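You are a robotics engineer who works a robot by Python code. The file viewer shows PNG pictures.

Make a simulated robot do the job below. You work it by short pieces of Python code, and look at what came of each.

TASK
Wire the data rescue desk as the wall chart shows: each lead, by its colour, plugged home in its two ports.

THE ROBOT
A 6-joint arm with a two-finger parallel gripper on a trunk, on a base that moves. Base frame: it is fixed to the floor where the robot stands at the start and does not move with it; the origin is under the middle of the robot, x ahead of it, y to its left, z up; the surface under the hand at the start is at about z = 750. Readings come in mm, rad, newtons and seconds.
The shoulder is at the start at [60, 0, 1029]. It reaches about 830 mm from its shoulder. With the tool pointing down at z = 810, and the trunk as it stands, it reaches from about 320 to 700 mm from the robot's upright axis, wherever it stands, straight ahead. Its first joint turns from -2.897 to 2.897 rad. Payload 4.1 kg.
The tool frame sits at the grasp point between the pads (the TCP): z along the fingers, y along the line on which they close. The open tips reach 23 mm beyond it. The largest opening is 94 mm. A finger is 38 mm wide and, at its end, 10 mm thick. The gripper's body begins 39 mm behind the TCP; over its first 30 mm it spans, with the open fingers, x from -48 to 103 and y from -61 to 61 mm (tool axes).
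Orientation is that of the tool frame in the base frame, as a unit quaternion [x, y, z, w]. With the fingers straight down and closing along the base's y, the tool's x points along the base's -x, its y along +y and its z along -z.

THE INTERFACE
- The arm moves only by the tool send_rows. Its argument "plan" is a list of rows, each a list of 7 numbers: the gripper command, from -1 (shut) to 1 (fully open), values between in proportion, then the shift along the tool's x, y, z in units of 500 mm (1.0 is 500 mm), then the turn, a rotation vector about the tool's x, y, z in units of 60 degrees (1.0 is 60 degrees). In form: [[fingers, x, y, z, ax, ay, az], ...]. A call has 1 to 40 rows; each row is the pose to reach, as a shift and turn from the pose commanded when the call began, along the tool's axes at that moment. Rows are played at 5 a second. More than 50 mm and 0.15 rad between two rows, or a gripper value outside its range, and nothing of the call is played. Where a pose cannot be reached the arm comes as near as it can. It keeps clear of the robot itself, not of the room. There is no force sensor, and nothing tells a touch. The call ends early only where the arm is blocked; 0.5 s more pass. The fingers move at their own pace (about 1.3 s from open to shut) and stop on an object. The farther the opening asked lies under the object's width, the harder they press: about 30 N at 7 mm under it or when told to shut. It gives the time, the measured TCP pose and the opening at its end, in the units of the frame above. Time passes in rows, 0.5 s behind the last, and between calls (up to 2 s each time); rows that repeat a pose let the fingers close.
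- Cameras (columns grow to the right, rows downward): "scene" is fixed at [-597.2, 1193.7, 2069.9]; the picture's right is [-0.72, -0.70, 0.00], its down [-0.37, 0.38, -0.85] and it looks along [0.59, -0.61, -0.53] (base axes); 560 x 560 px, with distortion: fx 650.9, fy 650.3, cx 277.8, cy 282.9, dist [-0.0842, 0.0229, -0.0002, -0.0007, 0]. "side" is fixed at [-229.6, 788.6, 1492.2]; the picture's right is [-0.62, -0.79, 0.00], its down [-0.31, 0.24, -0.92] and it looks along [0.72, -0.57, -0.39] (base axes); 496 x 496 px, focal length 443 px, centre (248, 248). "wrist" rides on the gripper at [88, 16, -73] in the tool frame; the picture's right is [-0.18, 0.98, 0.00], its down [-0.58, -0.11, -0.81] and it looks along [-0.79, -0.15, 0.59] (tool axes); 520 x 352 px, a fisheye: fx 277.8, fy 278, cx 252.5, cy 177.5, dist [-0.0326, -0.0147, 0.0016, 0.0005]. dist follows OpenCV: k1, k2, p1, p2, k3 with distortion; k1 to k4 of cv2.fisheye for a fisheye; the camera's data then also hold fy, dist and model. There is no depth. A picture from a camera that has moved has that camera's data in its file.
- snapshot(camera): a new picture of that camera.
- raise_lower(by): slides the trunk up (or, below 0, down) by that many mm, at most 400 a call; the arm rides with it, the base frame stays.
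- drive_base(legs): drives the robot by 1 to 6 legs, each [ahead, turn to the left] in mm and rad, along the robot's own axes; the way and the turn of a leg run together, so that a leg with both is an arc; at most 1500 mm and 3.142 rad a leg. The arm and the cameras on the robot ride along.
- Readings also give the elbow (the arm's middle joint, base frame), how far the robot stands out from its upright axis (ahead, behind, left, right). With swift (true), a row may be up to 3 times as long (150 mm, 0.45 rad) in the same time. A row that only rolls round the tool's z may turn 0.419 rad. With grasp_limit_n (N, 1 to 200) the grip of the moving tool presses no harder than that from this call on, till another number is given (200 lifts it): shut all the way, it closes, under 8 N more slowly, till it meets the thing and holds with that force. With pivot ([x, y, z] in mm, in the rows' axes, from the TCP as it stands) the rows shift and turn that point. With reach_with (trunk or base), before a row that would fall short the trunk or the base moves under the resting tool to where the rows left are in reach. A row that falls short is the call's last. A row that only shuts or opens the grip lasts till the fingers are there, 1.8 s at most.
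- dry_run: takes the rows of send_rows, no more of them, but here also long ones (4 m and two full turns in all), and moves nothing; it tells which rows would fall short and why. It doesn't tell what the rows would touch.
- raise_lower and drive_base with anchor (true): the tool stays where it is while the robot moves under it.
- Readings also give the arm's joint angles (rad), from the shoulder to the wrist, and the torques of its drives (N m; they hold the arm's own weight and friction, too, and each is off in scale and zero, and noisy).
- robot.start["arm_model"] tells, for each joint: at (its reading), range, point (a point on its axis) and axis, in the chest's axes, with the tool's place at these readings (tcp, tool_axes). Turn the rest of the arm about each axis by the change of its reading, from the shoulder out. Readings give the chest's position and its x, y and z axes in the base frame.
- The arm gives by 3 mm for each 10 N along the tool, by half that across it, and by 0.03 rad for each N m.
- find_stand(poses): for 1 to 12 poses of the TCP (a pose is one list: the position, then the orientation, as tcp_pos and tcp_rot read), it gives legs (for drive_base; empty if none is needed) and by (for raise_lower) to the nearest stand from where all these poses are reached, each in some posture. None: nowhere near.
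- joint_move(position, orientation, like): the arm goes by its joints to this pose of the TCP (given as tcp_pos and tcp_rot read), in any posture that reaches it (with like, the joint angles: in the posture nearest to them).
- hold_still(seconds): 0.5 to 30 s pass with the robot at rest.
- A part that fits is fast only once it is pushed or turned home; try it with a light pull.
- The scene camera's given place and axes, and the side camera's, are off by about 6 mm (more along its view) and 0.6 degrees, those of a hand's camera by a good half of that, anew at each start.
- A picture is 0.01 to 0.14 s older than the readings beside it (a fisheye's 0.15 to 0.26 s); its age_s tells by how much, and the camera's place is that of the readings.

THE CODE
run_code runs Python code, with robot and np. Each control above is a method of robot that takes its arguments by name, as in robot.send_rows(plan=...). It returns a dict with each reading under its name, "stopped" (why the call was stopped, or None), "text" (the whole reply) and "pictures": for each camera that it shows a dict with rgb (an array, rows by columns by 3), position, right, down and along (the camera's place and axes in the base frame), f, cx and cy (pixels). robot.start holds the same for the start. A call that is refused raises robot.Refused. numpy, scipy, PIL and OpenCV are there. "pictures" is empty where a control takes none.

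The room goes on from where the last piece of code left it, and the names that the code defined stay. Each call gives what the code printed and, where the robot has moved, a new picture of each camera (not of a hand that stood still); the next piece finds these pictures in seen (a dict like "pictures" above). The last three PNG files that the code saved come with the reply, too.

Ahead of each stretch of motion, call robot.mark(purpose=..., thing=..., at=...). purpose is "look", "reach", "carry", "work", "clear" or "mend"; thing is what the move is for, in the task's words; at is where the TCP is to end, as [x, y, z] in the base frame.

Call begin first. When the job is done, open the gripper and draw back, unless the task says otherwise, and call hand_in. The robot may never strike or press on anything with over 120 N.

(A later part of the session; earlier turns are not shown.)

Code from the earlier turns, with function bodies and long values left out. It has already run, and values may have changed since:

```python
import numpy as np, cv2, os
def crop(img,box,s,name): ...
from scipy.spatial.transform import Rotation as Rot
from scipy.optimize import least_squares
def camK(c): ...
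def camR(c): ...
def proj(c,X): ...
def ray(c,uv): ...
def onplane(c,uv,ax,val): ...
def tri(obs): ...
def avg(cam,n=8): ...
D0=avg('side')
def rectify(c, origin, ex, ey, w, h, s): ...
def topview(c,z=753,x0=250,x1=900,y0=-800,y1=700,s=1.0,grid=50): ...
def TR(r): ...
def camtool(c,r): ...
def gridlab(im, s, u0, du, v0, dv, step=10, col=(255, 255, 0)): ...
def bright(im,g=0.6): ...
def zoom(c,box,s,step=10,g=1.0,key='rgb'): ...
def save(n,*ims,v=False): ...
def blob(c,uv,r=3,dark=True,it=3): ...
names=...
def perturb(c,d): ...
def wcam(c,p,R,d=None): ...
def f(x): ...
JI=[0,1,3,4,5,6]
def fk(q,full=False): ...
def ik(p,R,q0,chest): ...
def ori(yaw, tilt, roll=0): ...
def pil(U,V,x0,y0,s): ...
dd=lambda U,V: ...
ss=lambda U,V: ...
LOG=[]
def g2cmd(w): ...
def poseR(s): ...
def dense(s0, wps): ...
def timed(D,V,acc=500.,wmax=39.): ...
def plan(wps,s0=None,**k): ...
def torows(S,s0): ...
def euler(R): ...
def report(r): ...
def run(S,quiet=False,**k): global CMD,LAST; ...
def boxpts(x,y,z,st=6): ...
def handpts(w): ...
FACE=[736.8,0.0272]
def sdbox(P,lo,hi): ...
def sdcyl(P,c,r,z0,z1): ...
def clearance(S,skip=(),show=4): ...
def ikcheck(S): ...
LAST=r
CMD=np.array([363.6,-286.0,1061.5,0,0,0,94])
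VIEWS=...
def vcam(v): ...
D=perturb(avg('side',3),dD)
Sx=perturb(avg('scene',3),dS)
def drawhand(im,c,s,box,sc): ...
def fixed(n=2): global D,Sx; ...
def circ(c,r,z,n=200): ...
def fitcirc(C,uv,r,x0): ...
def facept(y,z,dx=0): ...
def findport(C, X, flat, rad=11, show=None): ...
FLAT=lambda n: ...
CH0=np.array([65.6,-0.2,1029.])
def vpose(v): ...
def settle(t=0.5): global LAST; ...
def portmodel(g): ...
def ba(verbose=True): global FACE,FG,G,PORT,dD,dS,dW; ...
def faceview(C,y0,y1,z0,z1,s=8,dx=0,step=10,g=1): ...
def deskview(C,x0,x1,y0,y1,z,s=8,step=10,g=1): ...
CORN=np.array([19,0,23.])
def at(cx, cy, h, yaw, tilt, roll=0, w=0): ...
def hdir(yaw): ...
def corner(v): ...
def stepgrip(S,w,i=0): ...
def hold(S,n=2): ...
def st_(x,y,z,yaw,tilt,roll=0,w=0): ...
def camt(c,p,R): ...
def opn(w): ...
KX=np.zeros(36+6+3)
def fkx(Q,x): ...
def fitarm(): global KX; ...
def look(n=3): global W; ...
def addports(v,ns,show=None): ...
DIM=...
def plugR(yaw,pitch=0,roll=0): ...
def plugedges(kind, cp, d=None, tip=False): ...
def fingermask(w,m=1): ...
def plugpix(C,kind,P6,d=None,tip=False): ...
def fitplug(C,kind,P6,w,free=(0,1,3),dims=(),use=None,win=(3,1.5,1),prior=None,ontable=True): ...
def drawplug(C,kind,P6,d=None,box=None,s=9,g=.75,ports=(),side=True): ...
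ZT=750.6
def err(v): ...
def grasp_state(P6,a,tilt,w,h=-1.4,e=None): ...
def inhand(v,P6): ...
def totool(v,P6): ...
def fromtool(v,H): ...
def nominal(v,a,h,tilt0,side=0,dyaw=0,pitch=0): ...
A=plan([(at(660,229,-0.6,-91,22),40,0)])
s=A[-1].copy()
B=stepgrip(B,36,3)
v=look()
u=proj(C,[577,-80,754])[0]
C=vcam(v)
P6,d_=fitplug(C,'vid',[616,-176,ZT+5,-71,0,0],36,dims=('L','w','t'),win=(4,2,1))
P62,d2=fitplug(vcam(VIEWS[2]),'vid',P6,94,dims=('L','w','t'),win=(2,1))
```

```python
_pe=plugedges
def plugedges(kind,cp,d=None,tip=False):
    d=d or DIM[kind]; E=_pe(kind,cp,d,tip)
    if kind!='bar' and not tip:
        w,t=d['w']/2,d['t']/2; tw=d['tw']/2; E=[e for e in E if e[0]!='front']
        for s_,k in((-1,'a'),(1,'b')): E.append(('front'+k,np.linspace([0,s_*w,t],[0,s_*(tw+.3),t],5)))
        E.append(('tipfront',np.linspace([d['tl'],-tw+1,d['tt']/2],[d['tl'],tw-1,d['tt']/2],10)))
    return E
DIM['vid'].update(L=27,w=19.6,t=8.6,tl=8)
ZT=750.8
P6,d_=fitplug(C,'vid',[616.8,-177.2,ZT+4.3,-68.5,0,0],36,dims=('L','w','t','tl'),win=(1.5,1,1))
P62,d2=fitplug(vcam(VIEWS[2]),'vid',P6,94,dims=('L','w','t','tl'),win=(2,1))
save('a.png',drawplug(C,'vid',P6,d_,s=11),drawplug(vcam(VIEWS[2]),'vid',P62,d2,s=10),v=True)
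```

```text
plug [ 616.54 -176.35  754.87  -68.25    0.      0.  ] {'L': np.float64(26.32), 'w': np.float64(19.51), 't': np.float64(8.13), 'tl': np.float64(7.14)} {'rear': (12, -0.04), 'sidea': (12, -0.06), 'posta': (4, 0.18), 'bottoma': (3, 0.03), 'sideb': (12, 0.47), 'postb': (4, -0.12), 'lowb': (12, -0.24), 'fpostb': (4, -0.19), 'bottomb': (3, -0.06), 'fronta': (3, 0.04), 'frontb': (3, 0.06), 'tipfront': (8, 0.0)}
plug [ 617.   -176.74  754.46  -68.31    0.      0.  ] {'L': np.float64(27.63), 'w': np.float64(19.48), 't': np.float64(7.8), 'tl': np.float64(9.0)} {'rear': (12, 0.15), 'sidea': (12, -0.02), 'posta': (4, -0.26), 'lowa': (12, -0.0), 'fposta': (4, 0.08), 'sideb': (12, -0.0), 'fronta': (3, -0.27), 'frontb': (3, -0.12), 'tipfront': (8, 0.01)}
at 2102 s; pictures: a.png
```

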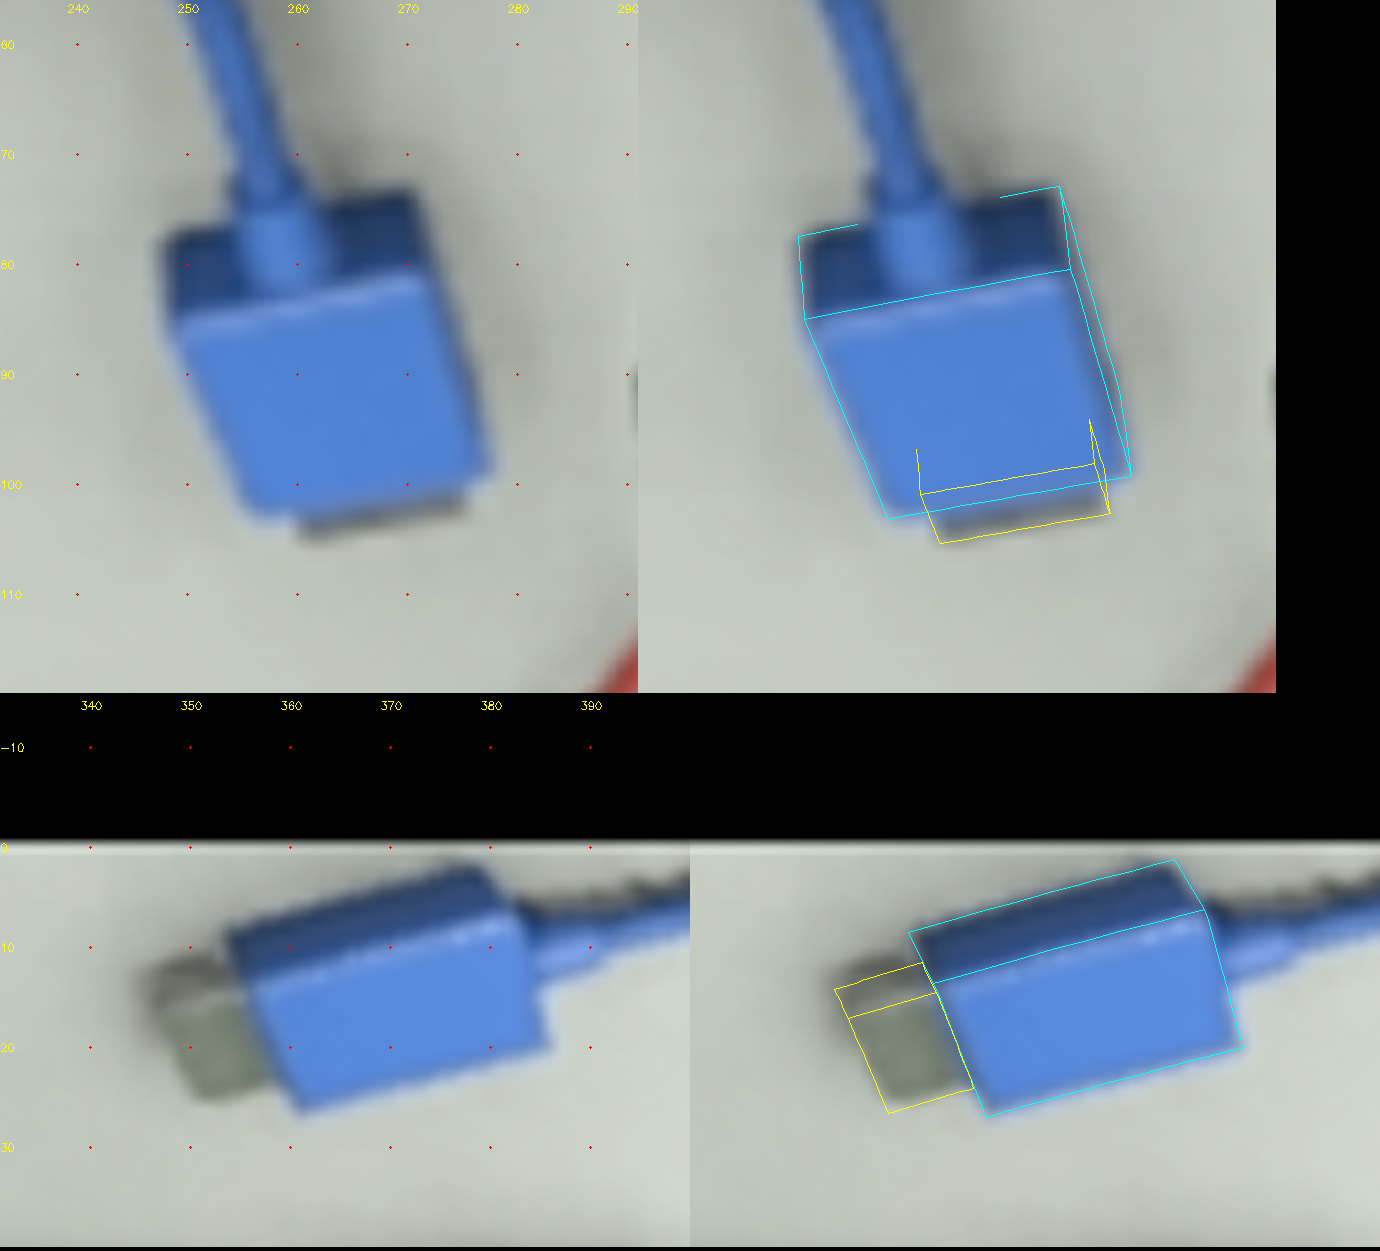

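```python
DIM['vid'].update(L=27,w=19.5,t=8.4,tl=7.2); ZAX={'vid':4.2,'usb':4.4,'bar':5.5}
def pick_go(name,kind,P6,tilt,a,w,via=(),go=True,hh=25):
    global v,C,PP,PK
    P6=np.array(P6,float); g=grasp_state(P6,a,tilt,w,h=-1.7); hv=g.copy(); hv[2]+=hh; hv[:3]-=4*hdir(P6[3])
    S=stepgrip(plan(list(via)+[(hv,200,12),(g,60,0)]),w); S=np.vstack([S]); cl=clearance(S); e=ikcheck(S)
    PK=dict(name=name,kind=kind,tilt=tilt,a=a,w=w)
    if not go: return S
    assert e<1
    robot.mark(purpose='reach',thing=name,at=g[:3].tolist()); run(S,quiet=True); settle(); v=look(); C=vcam(v)
    PP,_=fitplug(C,kind,P6,w,win=(4,2,1)); inhand(v,PP); save('a.png',drawplug(C,kind,PP,s=9))
P6=np.array([616.8,-176.6,ZT+4.2,-68.3,0,0])
pick_go('blue lead, right plug','vid',P6,22,37,32)
```

```text
clear: [(('finger', 'table'), -1.7, 5), (('cam', 'table'), 40.6, 5), (('rail', 'table'), 52.8, 5), (('rail', 'shelf'), 74.8, 5)] rows 6
ik err 0.0 qmin [ 0.1   0.63  1.75 -0.78  0.46  1.53] qmax [ 0.19  0.84  1.84 -0.47  0.61  1.69] maxstep [0.04 0.07 0.03 0.12 0.05 0.05]
t 2104.4 stopped None | tcp [ 606.8 -153.   779.6] [-68.4   21.68   0.1 ] open 32.2 | read-cmd [ 0.4 -2.4  2.1] [-0.1  -0.32  0.1 ] | q [ 0.199  0.836  1.749 -0.77   0.461  1.676] tq [  0.37 -16.38  -5.05  -0.34   0.07  -0.03]
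view 20 cam-cmd [-0.2 -2.3  2.5] fk-cmd [-1.4 -2.4  2.8] [-0.07 -0.3   0.05]
plug [ 616.18 -177.56  755.    -68.46    0.      0.  ] {} {'rear': (11, -0.04), 'sidea': (12, 0.03), 'posta': (4, 0.28), 'bottoma': (3, -0.33), 'sideb': (12, -0.27), 'postb': (4, -0.47), 'bottomb': (3, 0.23), 'fronta': (3, -0.1), 'frontb': (3, 0.2), 'tipfront': (8, 0.39)}
a 36.15 side 1.27 h 3.05 corner z 751.95
at 2104 s; pictures: scene, wrist, side, a.png
```

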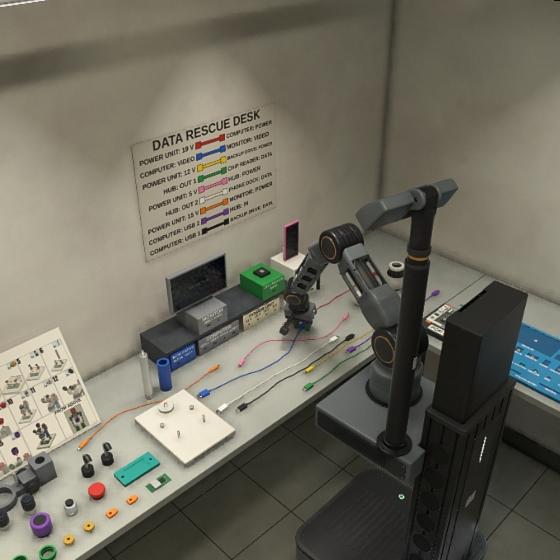

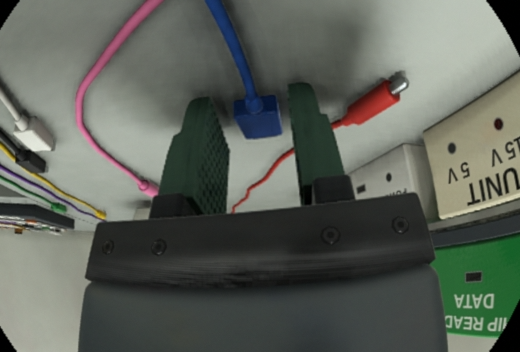

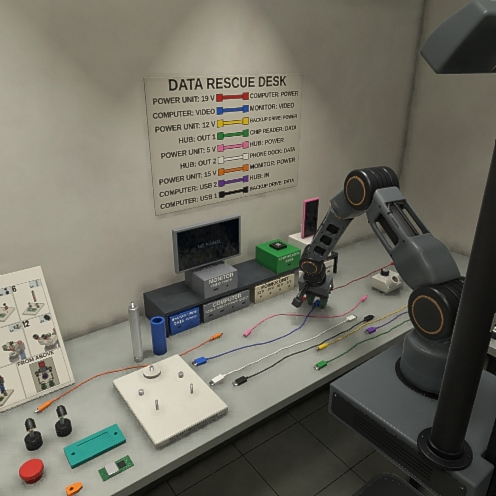

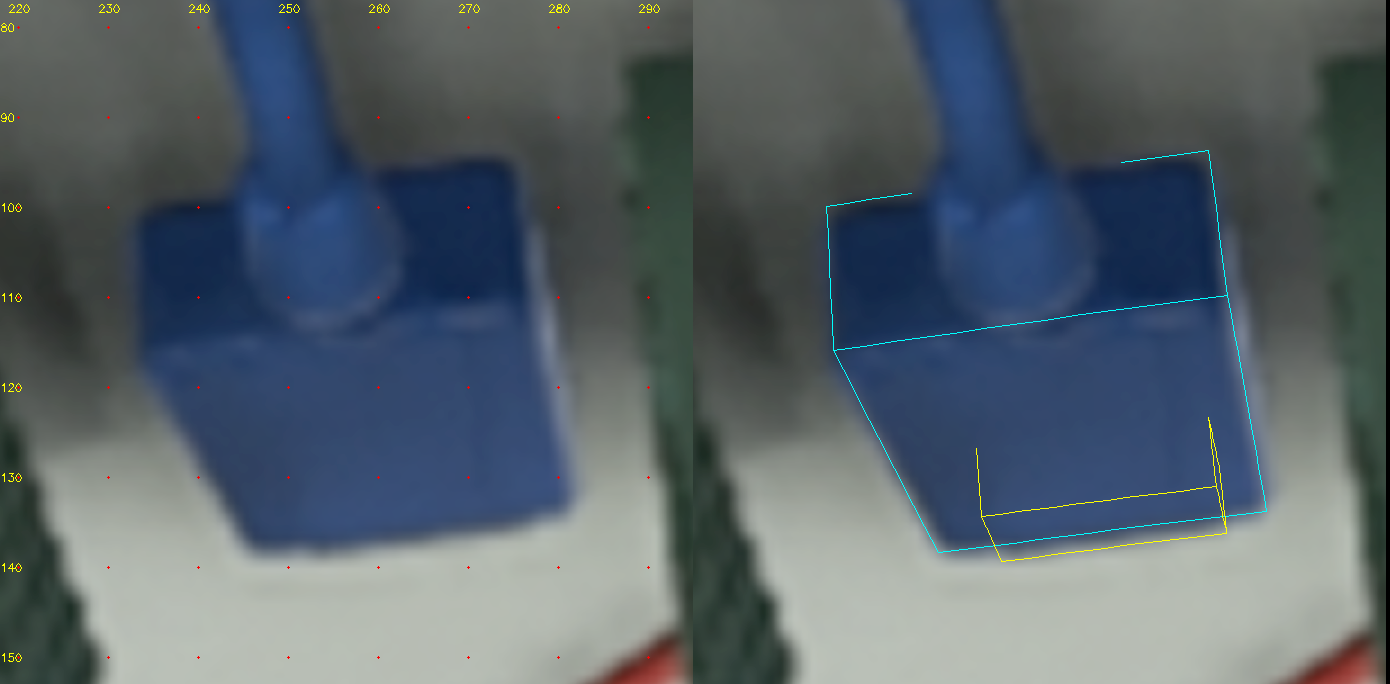

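```python
def locate(v,ns,show=None,sp=1.0):
    v['sp']=sp; addports(v,ns,show); ns=list(v['obs'])
    if not ns: return
    def f(d):
        Cc=wcam(v['c'],v['pf']+CH0+d[:3],Rot.from_rotvec(d[3:]).as_matrix()@v['Rf'])
        return np.r_[((proj(Cc,[PORT[n] for n in ns])-np.array([v['obs'][n] for n in ns]))/.25).ravel(),d[:3]/sp,d[3:]/.0008]
    o=least_squares(f,np.zeros(6),loss='soft_l1'); v['dp'],v['dr']=o.x[:3],o.x[3:]; v['sp']=.5
    print('located: dp',np.round(o.x[:3],2),'dr',np.round(np.degrees(o.x[3:]),2),'res px',np.round(o.fun[:-6]*.25,1).tolist())
locate(v,['PU3','PU4','H_PWR','H_IN','CHIP']); C=vcam(v); PP,_=fitplug(C,'vid',PP,32); inhand(v,PP)
def tqfeat(q):
    p,R,pts,axs=fk(np.array(q),True); g=np.array([0,0,-1.]); F=[]
    B=[pts[2],pts[4],p,p+R@[100,0,0]]
    for j in(1,2,3,4):
        F.append([axs[j]@np.cross(b-pts[j],g)/1000 for b in B]+[1])
    return np.array(F),np.cross(axs,p-pts)/1000
def fittq():
    global TQ
    rs=[r for c,r in LOG if not 60<r['opening']<68 and not r.get('contact')]; F=np.array([tqfeat(r['joint angles'])[0] for r in rs]); T=np.array([np.array(r['joint torques'])[JI][1:5] for r in rs]); TQ=[]
    for j in range(4):
        A=F[:,j]; c=np.linalg.solve(A.T@A+1e-5*np.eye(5),A.T@T[:,j]); TQ.append(c); print('tq rms',np.round((A@c-T[:,j]).std(),2),end=' ')
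    print()
def force(r,pr=True):
    F,J=tqfeat(r['joint angles']); t=np.array(r['joint torques'])[JI]; res=np.r_[t[0],[t[j+1]-F[j]@TQ[j] for j in range(4)]]
    sg=np.array([.25,.35,.25,.1,.12]); f=np.linalg.lstsq(J[:5]/sg[:,None],-res/sg,rcond=None)[0]
    if pr: print('force on hand ~',np.round(f,1),'res',np.round(res,2))
    return f
fittq()
for c,r in LOG[-8:]: force(r)
```

```text
PU3 [-0.45  0.73] [6.8 6.8]  | PU4 [-0.68  0.7 ] [6.9 6.9]  | H_PWR [-1.15  0.71] [6.7 6.7]  | H_IN [-1.49  0.69] [13.3  6. ]  | CHIP [-0.4  1. ] [12.8  5.3]  | 
located: dp [ 0.71  0.17 -0.91] dr [ 0.01 -0.01  0.01] res px [-0.0, -0.1, 0.0, -0.0, 0.1, -0.1, 0.2, -0.1, -0.3, 0.1]
plug [ 616.47 -177.14  755.    -68.57    0.      0.  ] {} {'rear': (4, 0.47), 'sidea': (7, 0.73), 'posta': (4, 0.72), 'bottoma': (3, 0.57), 'sideb': (12, 0.22), 'postb': (4, -0.0), 'lowb': (12, -0.43), 'fpostb': (4, -0.0), 'bottomb': (3, -0.73), 'fronta': (3, 0.63), 'frontb': (3, -0.5)}
a 35.76 side 0.96 h 3.96 corner z 751.04
tq rms 0.26 tq rms 0.19 tq rms 0.03 tq rms 0.06 
force on hand ~ [0.1 0.1 0.1] res [ 0.01  0.15 -0.03 -0.02  0.04]
force on hand ~ [-0.8 -0.1  0.8] res [ 0.2   0.26 -0.11  0.01 -0.16]
force on hand ~ [ 0.1 -0.1 -0.5] res [-0.13 -0.41  0.01 -0.03 -0.02]
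force on hand ~ [-0.1  0.1 -0.5] res [ 0.15 -0.12 -0.39  0.02  0.07]
force on hand ~ [-0.3  0.2  0.4] res [-0.04  0.42 -0.29 -0.04  0.08]
force on hand ~ [0.1 0.3 0.3] res [ 0.16  0.13  0.11 -0.01  0.02]
force on hand ~ [ 0.1  0.4 -0. ] res [ 0.28 -0.08  0.06  0.01  0.01]
force on hand ~ [ 0.1  0.6 -0.4] res [ 0.37 -0.34 -0.02 -0.02 -0.  ]
at 2104 s; pictures: none, as the robot has not moved
```

```python
def jac(q):
    pp,RR,pts,axs=fk(np.array(q),True); return np.vstack([np.cross(axs,pp-pts).T,axs.T])
def jerr(c,r):
    q=np.array(r['joint angles']); p,R=fkx(q,KX); e=np.r_[p[0]+CH0-c[:3],Rot.from_matrix(R[0]@poseR(c).T).as_rotvec()]; return np.linalg.solve(jac(q),e),e
pq=None
for c,r in LOG:
    q=np.array(r['joint angles'])[JI]; de,e=jerr(c,r)
    if pq is not None and np.abs(q-pq).max()<.002: continue
    print(np.round(c[:6]).astype(int),'err',np.round(e[:3],1),'mrad',np.round(de*1000,1),'dq',np.round(q-pq,2) if pq is not None else '')
    pq=q
```

```text
[ 550 -271  910    0   20    0] err [-1.6 -0.2 -0.7] mrad [ 0.8 -0.5  2.2 -9.3  0.9  9.5] dq 
[ 607 -271  843  -35   30    0] err [-1.7 -1.1  0.2] mrad [  2.5  -2.6   4.6 -21.5  -1.8  21.3] dq [-0.15  0.19 -0.04 -0.83 -0.42  1.48]
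[ 607 -271  858  -35   30    0] err [-1.1 -0.5  0.9] mrad [  0.6  -3.5   3.2 -17.9   1.8  18.7] dq [-0.   -0.03  0.    0.08  0.03 -0.08]
[ 607 -271  831  -35   30    0] err [-0.9 -0.2  0.4] mrad [  0.5  -2.6   4.9 -32.7  -3.4  34.9] dq [ 0.    0.06 -0.01 -0.16 -0.05  0.17]
[ 530 -582  831  -35   30    0] err [-1.2 -1.1  1. ] mrad [ 1.9 -1.9  0.7 -2.8 -0.8  3.9] dq [ 0.52  0.5  -1.    0.85  0.54 -1.24]
[ 530 -582  831  -35   30    0] err [-1.5 -0.8  0.7] mrad [ 1.9 -3.9  5.7 -1.8 -3.8  2.9] dq [ 0.   -0.    0.01  0.   -0.   -0.  ]
[ 530 -582  830  -35   30    0] err [-1.5 -0.8  1.2] mrad [ 1.9 -5.   6.2 -2.1 -3.1  1.2] dq [ 0.  0.  0.  0.  0. -0.]
[ 530 -582  830  -35   30    0] err [-1.5 -0.8  1.2] mrad [ 1.9 -5.   6.1 -2.1 -3.1  3.2] dq [0. 0. 0. 0. 0. 0.]
[ 530 -582  830  -35   30    0] err [-1.5 -0.8  1.3] mrad [ 1.9 -5.   6.2 -2.1 -3.1  1.2] dq [ 0.  0.  0.  0.  0. -0.]
[ 530 -582  830  -35   30    0] err [-1.5 -0.8  1.3] mrad [ 1.9 -5.   6.1 -2.1 -3.1  3.2] dq [0. 0. 0. 0. 0. 0.]
[ 530 -582  830  -35   30    0] err [-1.5 -0.8  1.3] mrad [ 1.9 -5.   6.2 -2.1 -3.1  1.2] dq [ 0.  0.  0.  0.  0. -0.]
[ 530 -582  830  -35   30    0] err [-1.5 -0.8  1.3] mrad [ 1.9 -5.1  6.2 -2.1 -3.1  3.2] dq [0. 0. 0. 0. 0. 0.]
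[ 530 -582  830  -35   30    0] err [-1.5 -0.8  1.3] mrad [ 1.9 -5.1  6.2 -2.1 -3.1  1.2] dq [ 0.  0.  0.  0.  0. -0.]
[ 530 -582  830  -35   30    0] err [-1.5 -0.8  1.3] mrad [ 1.9 -5.1  6.2 -2.1 -3.1  3.3] dq [0. 0. 0. 0. 0. 0.]
[ 530 -582  830  -35   30    0] err [-1.5 -0.8  1.3] mrad [ 1.9 -5.1  6.2 -2.1 -3.1  1.3] dq [ 0.  0.  0.  0.  0. -0.]
[ 530 -582  830  -35   30    0] err [-1.5 -0.8  1.3] mrad [ 1.9 -5.1  6.2 -2.1 -3.1  3.3] dq [0. 0. 0. 0. 0. 0.]
[ 530 -582  830  -35   30    0] err [-1.5 -0.8  1.3] mrad [ 1.9 -5.1  6.2 -2.1 -3.1  1.3] dq [ 0.  0.  0.  0.  0. -0.]
[ 530 -582  830  -35   30    0] err [-1.5 -0.8  1.3] mrad [ 1.9 -5.1  6.2 -2.1 -3.1  3.3] dq [0. 0. 0. 0. 0. 0.]
[ 530 -582  830  -35   30    0] err [-1.5 -0.8  1.3] mrad [ 1.9 -5.1  6.2 -2.1 -3.1  1.3] dq [ 0.  0.  0.  0.  0. -0.]
[ 530 -582  830  -35   30    0] err [-1.5 -0.8  1.3] mrad [ 1.9 -5.1  6.2 -2.1 -3.   3.3] dq [0. 0. 0. 0. 0. 0.]
[ 530 -582  830  -35   30    0] err [-1.5 -0.8  1.3] mrad [ 1.9 -5.2  6.2 -2.1 -3.1  1.3] dq [ 0.  0.  0.  0.  0. -0.]
[ 640 -285  835  -45   20    0] err [-1.1  0.4  0.8] mrad [ 1.1 -6.2 10.1  1.8 -8.8 -2.6] dq [-0.54 -0.38  0.69 -0.54 -0.17  1.1 ]
[ 680 -289  793  -90   20    6] err [-0.8  0.4  0.7] mrad [-0.4 -2.2  1.5  1.   5.5 -3. ] dq [-0.07  0.25 -0.35 -0.21  0.24  1.  ]
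[ 676 -289  779  -89   20    0] err [-0.9  0.6  1.1] mrad [ 0.8 -7.7 11.2  3.7 -5.9 -0.4] dq [-0.01  0.07 -0.09  0.    0.11 -0.05]
[ 677 -305  777  -89   20    0] err [-1.1 -0.7  0.6] mrad [ 2.9 -4.7  6.7  4.9 -3.7  0.2] dq [ 0.03  0.03 -0.06  0.01  0.02 -0.04]
[ 672 -270  880  -90   20    5] err [-0.4  0.2  0.9] mrad [-0.2 -3.   3.  -1.2  0.   1. ] dq [-0.05 -0.3   0.26  0.02 -0.02  0.06]
[ 490 -150 1275  -90   20    0] err [-0.2 -0.7  2.9] mrad [  0.1   2.1 -10.7  -4.7   6.3  -4.8] dq [-0.14 -0.84  0.07  0.05  0.85 -0.18]
[ 645 -344  860   -2   20    0] err [-0.4  0.2  0.9] mrad [ 0.5 -2.8  2.5  1.7  1.2  0.4] dq [ 0.4   0.88 -0.08  0.65 -0.97 -2.09]
[ 489 -168 1260   90   20    0] err [-1.6  0.4  0.6] mrad [ 2.5 -6.3  6.9  2.7 -1.5  2. ] dq [-0.08 -0.71 -0.08  0.01  1.23 -1.22]
[503 295 779  90  20   0] err [-0.9  0.2  0.8] mrad [-2.3 -3.3  2.4 -6.9 -0.4  5.1] dq [-1.12  0.57  0.69  0.45 -1.51  0.33]
[664 138 807 -88  22   0] err [ 1.  -1.3  1.1] mrad [ 2.5 -1.3 -1.2 -1.2  0.5 -2.7] dq [ 0.19  0.25 -0.64 -1.18  0.63  3.84]
[664 141 778 -91  22   0] err [-0.7  0.3  0.4] mrad [-1.1 -0.6  0.2  0.2  3.9  1.7] dq [-0.01  0.08 -0.05  0.01  0.    0.07]
[660 220 787 -91  22   0] err [-1.2 -0.9  0.8] mrad [ 0.4 -6.   9.7  0.  -1.   3.1] dq [-0.12  0.08 -0.2   0.05  0.14  0.05]
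[660 220 778 -91  22   0] err [-1.7  0.3 -0.4] mrad [-1.6 -2.2  5.9  1.2  0.4  1.7] dq [-0.    0.02 -0.01  0.   -0.01  0.  ]
[589 -86 853 -72  16   0] err [-1.5 -3.5  0.5] mrad [ 8.4 -5.   7.6 -3.  -8.  -6. ] dq [ 0.59 -0.62  0.92 -0.1  -0.59 -0.72]
[589 -86 853 -72  16   0] err [-1.3 -2.7  0.5] mrad [ 6.4 -5.   7.7 -4.  -8.  -1. ] dq [-0.    0.    0.   -0.    0.    0.01]
[ 606 -151  778  -68   22    0] err [-1.1 -2.4  2.3] mrad [  7.2  -6.9   2.8  16.6  -0.7 -21.5] dq [ 0.11  0.22 -0.1  -0.31 -0.15  0.14]
[ 606 -151  778  -68   22    0] err [-1.4 -2.4  2.8] mrad [  7.2  -8.9   4.8  16.7  -0.7 -21.5] dq [ 0. -0.  0.  0.  0.  0.]
at 2104 s; pictures: none, as the robot has not moved
```

```python
def timed(D,V,acc=500.,wmax=39.):
    if len(D)<8:
        t=np.linspace(0,len(D)-1,12); V=np.interp(t,np.arange(len(D)),V); D=np.array([np.interp(t,np.arange(len(D)),D[:,k]) for k in range(7)]).T
    dp=np.linalg.norm(np.diff(D[:,:3],axis=0),axis=1); da=np.linalg.norm(np.diff(D[:,3:6],axis=0),axis=1)
    ds=np.maximum(np.maximum(dp,da*230/wmax),1e-6)
    v=np.r_[0,np.minimum(230,V[1:]*ds/np.maximum(dp,1e-9))]; v[-1]=0
    for i in range(1,len(v)): v[i]=min(v[i],np.sqrt(v[i-1]**2+2*acc*ds[i-1]))
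    for i in range(len(v)-2,-1,-1): v[i]=min(v[i],np.sqrt(v[i+1]**2+2*acc*ds[i]))
    T=np.r_[0,np.cumsum(2*ds/np.maximum(v[1:]+v[:-1],1e-3))]; n=max(1,int(np.ceil(T[-1]/.2))); assert n<90
    tt=np.arange(1,n+1)*T[-1]/n
    return np.array([np.interp(tt,T,D[:,k]) for k in range(7)]).T
# keep one log entry per pose
seen_=set(); L2=[]
for c,r in LOG:
    k=tuple(np.round(c,0))
    if k==(530,-582,830,-35,30,0,48) or k==(530,-582,831,-35,30,0,48):
        if k in seen_: continue
    seen_.add(k); L2.append((c,r))
LOG[:]=L2; print(len(LOG))
def nudged(f=0,l=0,u=0,s=None):
    s=(CMD if s is None else s).copy(); h=hdir(s[3]); s[:3]+=f*h+l*np.array([-h[1],h[0],0])+[0,0,u]; return s
run([nudged(-0.9,0.8,-1.4)],quiet=True); settle(); v=look(); locate(v,['PU3','PU4','H_PWR','H_IN','CHIP']); C=vcam(v); PP,_=fitplug(C,'vid',PP,32,win=(2,1)); inhand(v,PP); force(LAST)
print(np.round(jerr(CMD,LAST)[0]*1000,1)); save('a.png',drawplug(C,'vid',PP,s=9))
```

```text
27
t 2105.5 stopped None | tcp [ 605.8 -151.1  778. ] [-68.4   21.68   0.1 ] open 32.3 | read-cmd [-1.1 -1.6  1.9] [-0.1  -0.32  0.1 ] | q [ 0.195  0.841  1.745 -0.771  0.463  1.681] tq [ 8.000e-02 -1.608e+01 -5.160e+00 -3.500e-01 -3.000e-02 -1.000e-02]
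view 21 cam-cmd [-0.6 -1.3  2.9] fk-cmd [-1.  -1.9  2.7] [-0.1  -0.29 -0.01]
PU3 [-0.45  0.52] [6.9 6.8]  | PU4 [-0.62  0.54] [7.  6.9]  | H_PWR [-1.08  0.52] [6.6 6.8]  | H_IN [-1.39  0.52] [13.4  6. ]  | CHIP [-0.32  0.73] [12.8  5.3]  | 
located: dp [ 0.58  0.2  -0.68] dr [ 0.02 -0.01  0.02] res px [-0.0, -0.0, -0.0, -0.0, 0.1, -0.1, 0.2, -0.1, -0.3, 0.1]
plug [ 616.57 -175.72  755.    -67.77    0.      0.  ] {} {'rear': (12, 0.03), 'sidea': (12, 0.32), 'posta': (4, 0.67), 'bottoma': (3, -0.71), 'sideb': (12, -0.22), 'postb': (4, -0.11), 'lowb': (10, -0.12), 'fpostb': (4, -0.62), 'bottomb': (3, 0.72), 'fronta': (3, 0.22), 'frontb': (3, 0.03), 'tipfront': (8, 0.62)}
a 35.76 side 0.4 h 5.22 corner z 749.78
force on hand ~ [-0.6  0.3  0.5] res [ 0.08 -0.   -0.14 -0.03 -0.11]
[  5.7  -7.8   2.8  18.    1.7 -21.5]
at 2105 s; pictures: scene, wrist, side, a.png
```

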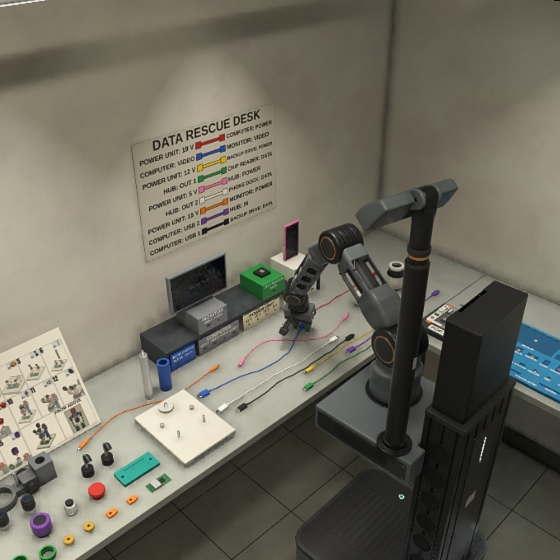

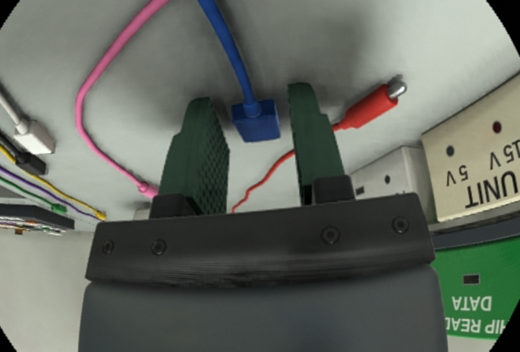

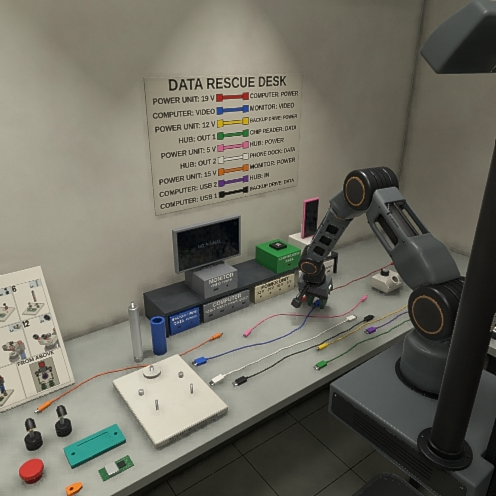

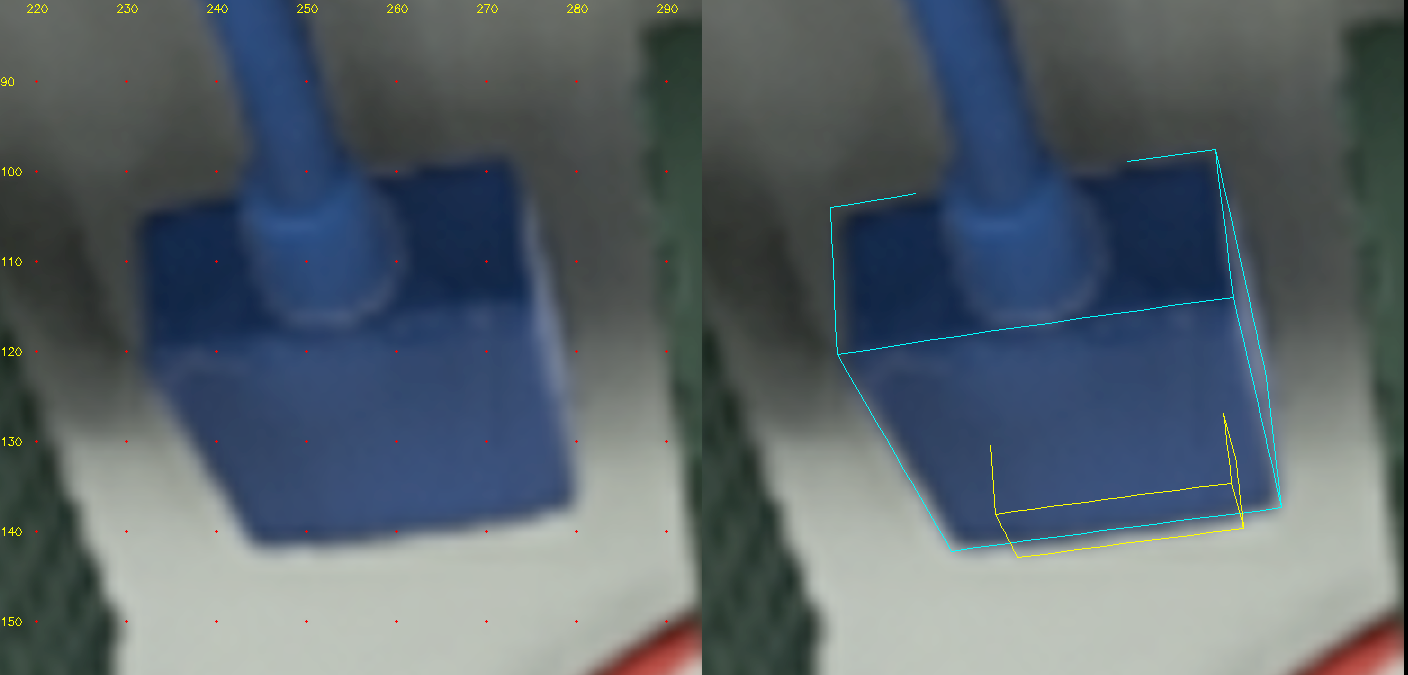

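```python
ZT=750.4
def nrm(): return np.array([1,-FACE[1],0])/np.hypot(1,FACE[1])
def ins_state(port,H,Dd,up=0,side=0,pitch=0,dyaw=0,roll=0,w=0):
    Rp=plugR(-np.degrees(np.arctan(FACE[1]))+dyaw,pitch,roll); R=Rp@H[1].T; n=nrm()
    X=PORT[port]-Dd*n+[0,0,up]+side*np.array([-n[1],n[0],0]); return np.r_[X-R@H[0],euler(R),w]
def rel(v,port,H):
    P_=fromtool(v,H); n=nrm(); R=plugR(*P_[3:]); tip=P_[:3]+R@[9,0,0]; d=tip-PORT[port]
    o=np.array([d@n,d@np.array([-n[1],n[0],0]),d[2]]); print('tip rel. port: along',o[0].round(2),'left',o[1].round(2),'up',o[2].round(2),'| yaw',(P_[3]+np.degrees(np.arctan(FACE[1]))).round(2),'pitch',P_[4].round(2),'roll',P_[5].round(2)); return o
def close_here():
    global v,C
    s=CMD.copy(); s[6]=0; run([s],quiet=True); settle(); v=look(); C=vcam(v)
close_here(); locate(v,['PU3','PU4','H_PWR','H_IN','CHIP']); C=vcam(v)
PP[2]=754.5; PP[:3]+=1.1*hdir(PP[3]); PP,_=fitplug(C,'vid',PP,LAST['opening'],win=(2,1),prior=(2,2,1)); inhand(v,PP); print(euler(vpose(v)[1]))
save('a.png',drawplug(C,'vid',PP,s=9,g=.6))
```

```text
t 2106.7 stopped None | tcp [ 605.7 -151.   778.2] [-68.4   22.09   0.1 ] open 18.4 | read-cmd [-1.2 -1.5  2.1] [-0.1   0.09  0.1 ] | q [ 0.194  0.84   1.749 -0.789  0.461  1.698] tq [ 5.000e-02 -1.595e+01 -4.830e+00 -3.200e-01  5.000e-02 -1.000e-02]
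view 22 cam-cmd [-0.7 -0.1  2.7] fk-cmd [-1.4 -2.1  2.8] [-0.02  0.06  0.02]
PU3 [-0.75  0.12] [6.9 6.9]  | PU4 [-1.    0.13] [6.9 6.9]  | H_PWR [-1.5   0.17] [6.5 6.8]  | H_IN [-1.83  0.18] [13.4  6. ]  | CHIP [-0.61  0.41] [13.   5.3]  | 
located: dp [ 0.76  0.44 -0.35] dr [ 0.02 -0.01  0.02] res px [-0.0, -0.0, 0.0, -0.0, 0.1, -0.1, 0.2, -0.1, -0.3, 0.2]
plug [ 616.91 -177.41  754.5   -67.03    0.      0.  ] {} {'rear': (9, -0.04), 'sidea': (1, -0.01), 'bottoma': (2, -0.6), 'bottomb': (3, 0.41), 'fronta': (3, -0.16), 'tipfront': (8, 0.59)}
a 37.36 side 0.18 h 4.39 corner z 750.11
[-6.83069490e+01  2.20405552e+01  3.59161650e-02]
at 2107 s; pictures: scene, wrist, side, a.png
```

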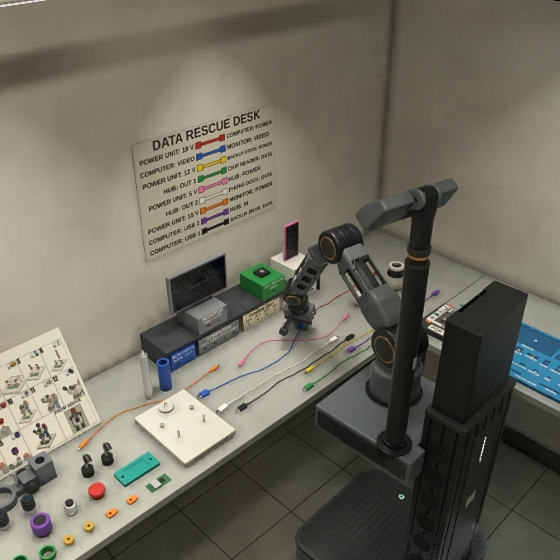

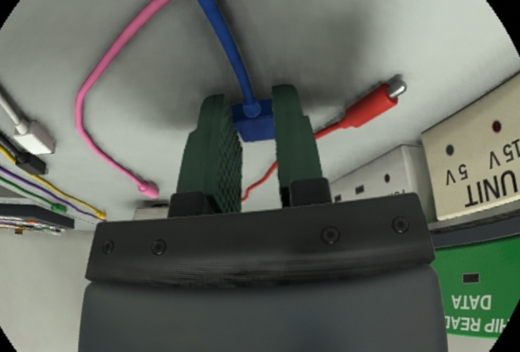

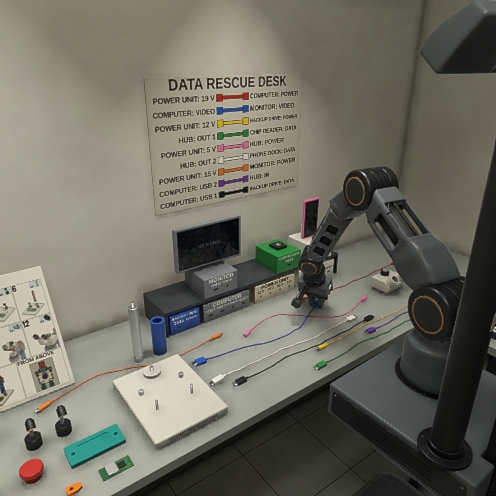

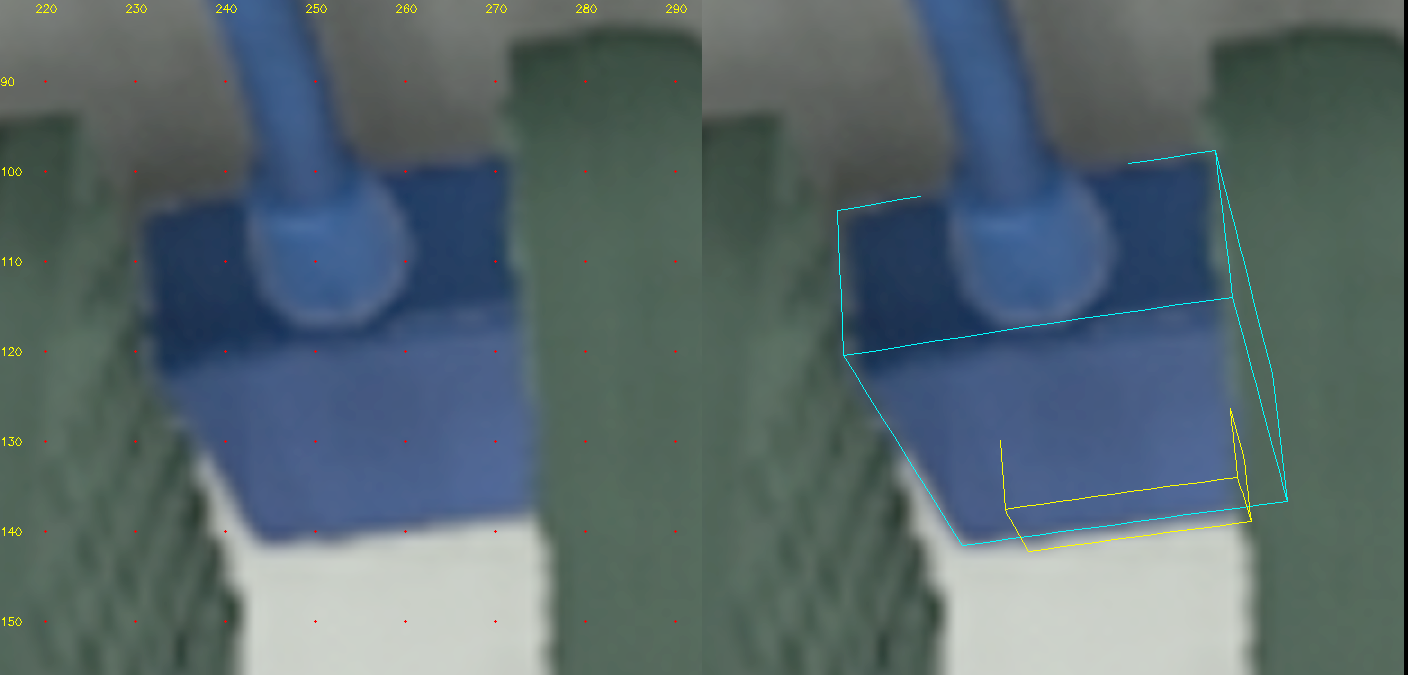

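```python
_pe2=plugedges
def plugedges(kind,cp,d=None,tip=False):
    E=_pe(kind,cp,d,tip); return E
HOLD=nominal(v,37.5,4.4,22.04); Wg=W
def lifted(h,back=0): return nudged(-back,0,h)
def carry(name,port,via,Dd=19,go=True,sp=200,**k):
    global v,C
    pre=ins_state(port,HOLD,Dd,**k); ap=ins_state(port,HOLD,Dd+22,up=k.get('up',0)+4,**{a:b for a,b in k.items() if a!='up'})
    S=plan(list(via)+[(ap,sp,14),(pre,45,0)],acc=400); cl=clearance(S); e=ikcheck(S)
    if not go: return S
    assert e<1
    robot.mark(purpose='carry',thing=name,at=ins_state(port,HOLD,0)[:3].tolist()); run(S,quiet=True); settle(); v=look(); C=vcam(v)
carry('blue lead to COMPUTER VIDEO','C_VID',[(lifted(45),120,25),(st_(640,-20,885,-25,22),200,60),(st_(655,115,835,-2,22),200,25)])
sh=[]; locate(v,['BD_PWR','C_USBa','C_VID','C_PWR','C_USBb','PU1','PU2'],sh); C=vcam(v); rel(v,'C_VID',HOLD); fixed(1)
save('a.png',drawplug(C,'vid',fromtool(v,HOLD),box=(222,88,292,165),s=9,g=.55,ports=['C_VID']),np.hstack(sh),v=True)
save('b.png',topview(Sx,754,330,800,-350,450,1.6))
```

```text
clear: [(('finger', 'table'), 4.8, 0), (('finger', 'lower'), 21.4, 14), (('bulge', 'monbase'), 22.8, 14), (('finger', 'shelf'), 30.7, 14)] rows 15
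ik err 0.0 qmin [-0.26  0.59  1.51 -0.76  0.33  0.54] qmax [ 0.19  0.91  1.83 -0.3   0.51  1.67] maxstep [0.06 0.08 0.08 0.06 0.03 0.14]
t 2110.5 stopped None | tcp [691.4 125.7 795.9] [-1.64 22.37 -0.03] open 18.4 | read-cmd [-1.1 -1.4  0.5] [-0.07  0.33 -0.03] | q [-0.251  0.908  1.525 -0.309  0.349  0.55 ] tq [  0.27 -17.1   -6.47  -0.26  -0.41   0.04]
view 23 cam-cmd [-0.1  0.3  1.2] fk-cmd [-0.8 -0.5  0.8] [ 0.02  0.2  -0.01]
BD_PWR [0.74 0.03] [6.3 6.3]  | C_USBa [0.73 0.17] [12.7  5.1]  | C_VID [-0.43  0.61] [11.7  4.4] REJECT | C_PWR [19.8   1.89] [ 7.7 10.4] REJECT | C_USBb [1.01 0.33] [12.6  5.2] REJECT | PU1 [1.01 0.36] [6.7 6.8]  | PU2 [1.15 0.42] [6.6 6.6]  | 
located: dp [-0.19 -0.76 -0.13] dr [ 0.03 -0.   -0.02] res px [-0.0, 0.1, 0.0, -0.0, -0.0, -0.1, -0.1, -0.1]
tip rel. port: along -10.83 left -1.3 up 0.76 | yaw 0.01 pitch 0.2 roll 0.02
at 2111 s; pictures: scene, wrist, side, a.png, b.png
```

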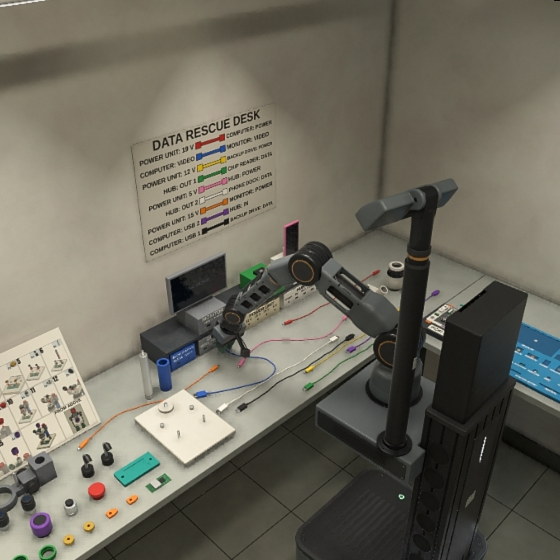

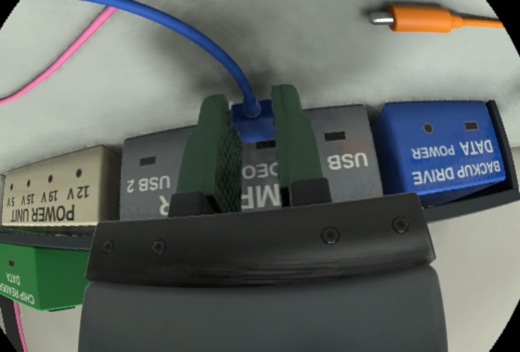

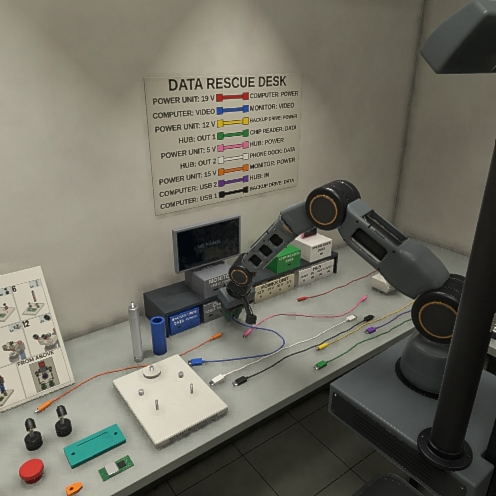

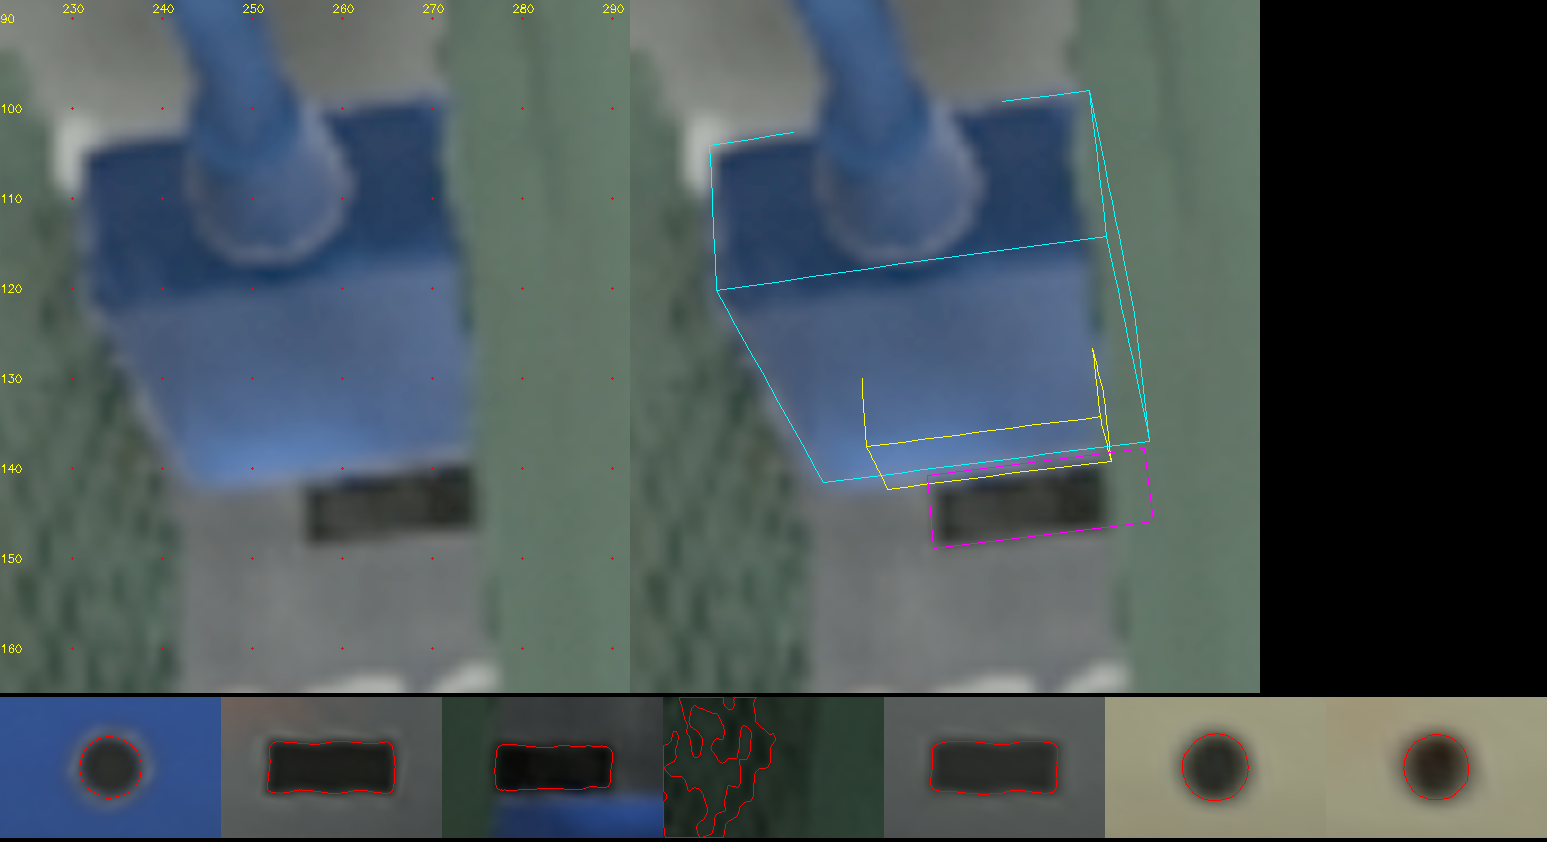

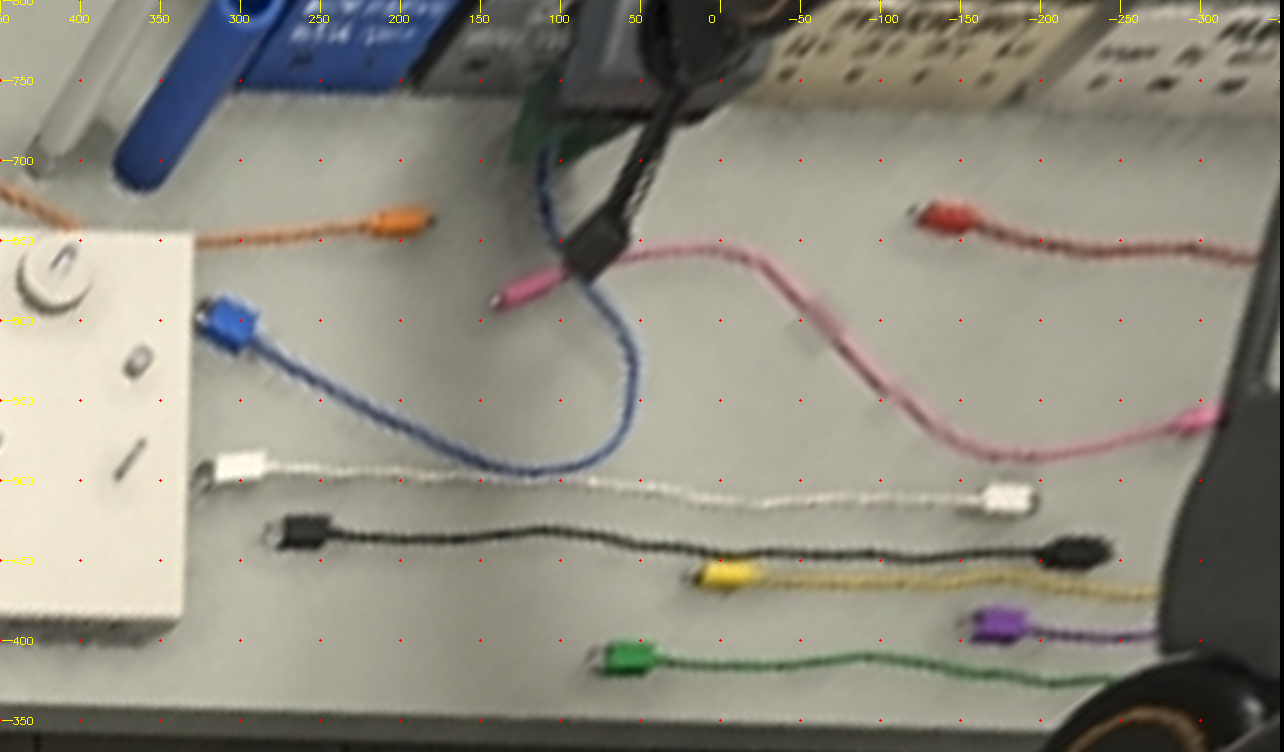

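```python
def shift(d,s=None):
    s=(CMD if s is None else s).copy(); n=nrm(); s[:3]+=d[0]*n+d[1]*np.array([-n[1],n[0],0])+[0,0,d[2]]; return s
_ap=addports
def addports(v,ns,show=None):
    C=vcam(v); v.setdefault('obs',{})
    for n in ns:
        u=proj(C,PORT[n])[0]
        if not(8<u[0]<512 and 6<u[1]<330): continue
        o=findport(C,PORT[n],FLAT(n),show=show)
        if o is None: continue
        ok=abs(o[2][0]-((14.6 if 'VID' in n else 13.1) if FLAT(n) else 6.6))<.85 and abs(o[2][1]-(5.55 if FLAT(n) else 6.6))<.7 and np.linalg.norm(o[1]-PORT[n])<4
        print(n,np.round(o[1]-PORT[n],2)[1:] if ok else 'x',end=' | ')
        if ok: v['obs'][n]=o[0]
    print()
def near(port,k=5):
    return sorted(names,key=lambda n:np.linalg.norm(PORT[n]-PORT[port]))[1:k+4]
def check(port,kind,box=(222,88,292,165)):
    global v,C,REL
    settle(); v=look(); locate(v,near(port)); C=vcam(v); REL=rel(v,port,HOLD); force(LAST)
    save('a.png',drawplug(C,kind,fromtool(v,HOLD),box=box,s=9,g=.55,ports=[port]))
o=rel(v,'C_VID',HOLD)
robot.mark(purpose='work',thing='plug the blue lead into COMPUTER VIDEO',at=ins_state('C_VID',HOLD,0)[:3].tolist())
run([shift([3,-o[1],-o[2]]),shift([6.5,-o[1],-o[2]]),shift([-o[0]-1.5,-o[1],-o[2]])],quiet=True); check('C_VID','vid')
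```

```text
tip rel. port: along -10.83 left -1.3 up 0.76 | yaw 0.01 pitch 0.2 roll 0.02
t 2112.1 stopped None | tcp [701.1 127.7 793.6] [-1.64 22.37 -0.03] open 18.4 | read-cmd [-0.8 -0.4 -1. ] [-0.07  0.33 -0.03] | q [-0.25   0.932  1.48  -0.291  0.37   0.531] tq [  0.03 -17.98  -6.34  -0.23  -0.38   0.  ]
view 24 cam-cmd [-1.5  0.1  0.6] fk-cmd [-1.8  0.   0.2] [-0.04  0.13 -0.01]
C_USBa [ 0.47 -0.34] | C_PWR x | C_USBb [ 0.46 -0.28] | M_VID x | M_PWR x | BD_PWR [ 0.58 -0.42] | BD_DATA [ 0.57 -0.45] | PU1 [ 0.2  -0.22] | 
located: dp [ 0.12 -0.46  0.28] dr [ 0.02 -0.   -0.  ] res px [0.0, -0.0, -0.1, -0.0, -0.0, 0.1, 0.0, 0.1, 0.1, -0.1]
tip rel. port: along -2.25 left 0.81 up -0.22 | yaw -0.04 pitch 0.14 roll 0.01
force on hand ~ [-0.1  0.1 -0.2] res [ 0.03 -0.12 -0.13 -0.02  0.  ]
at 2112 s; pictures: scene, wrist, side, a.png
```

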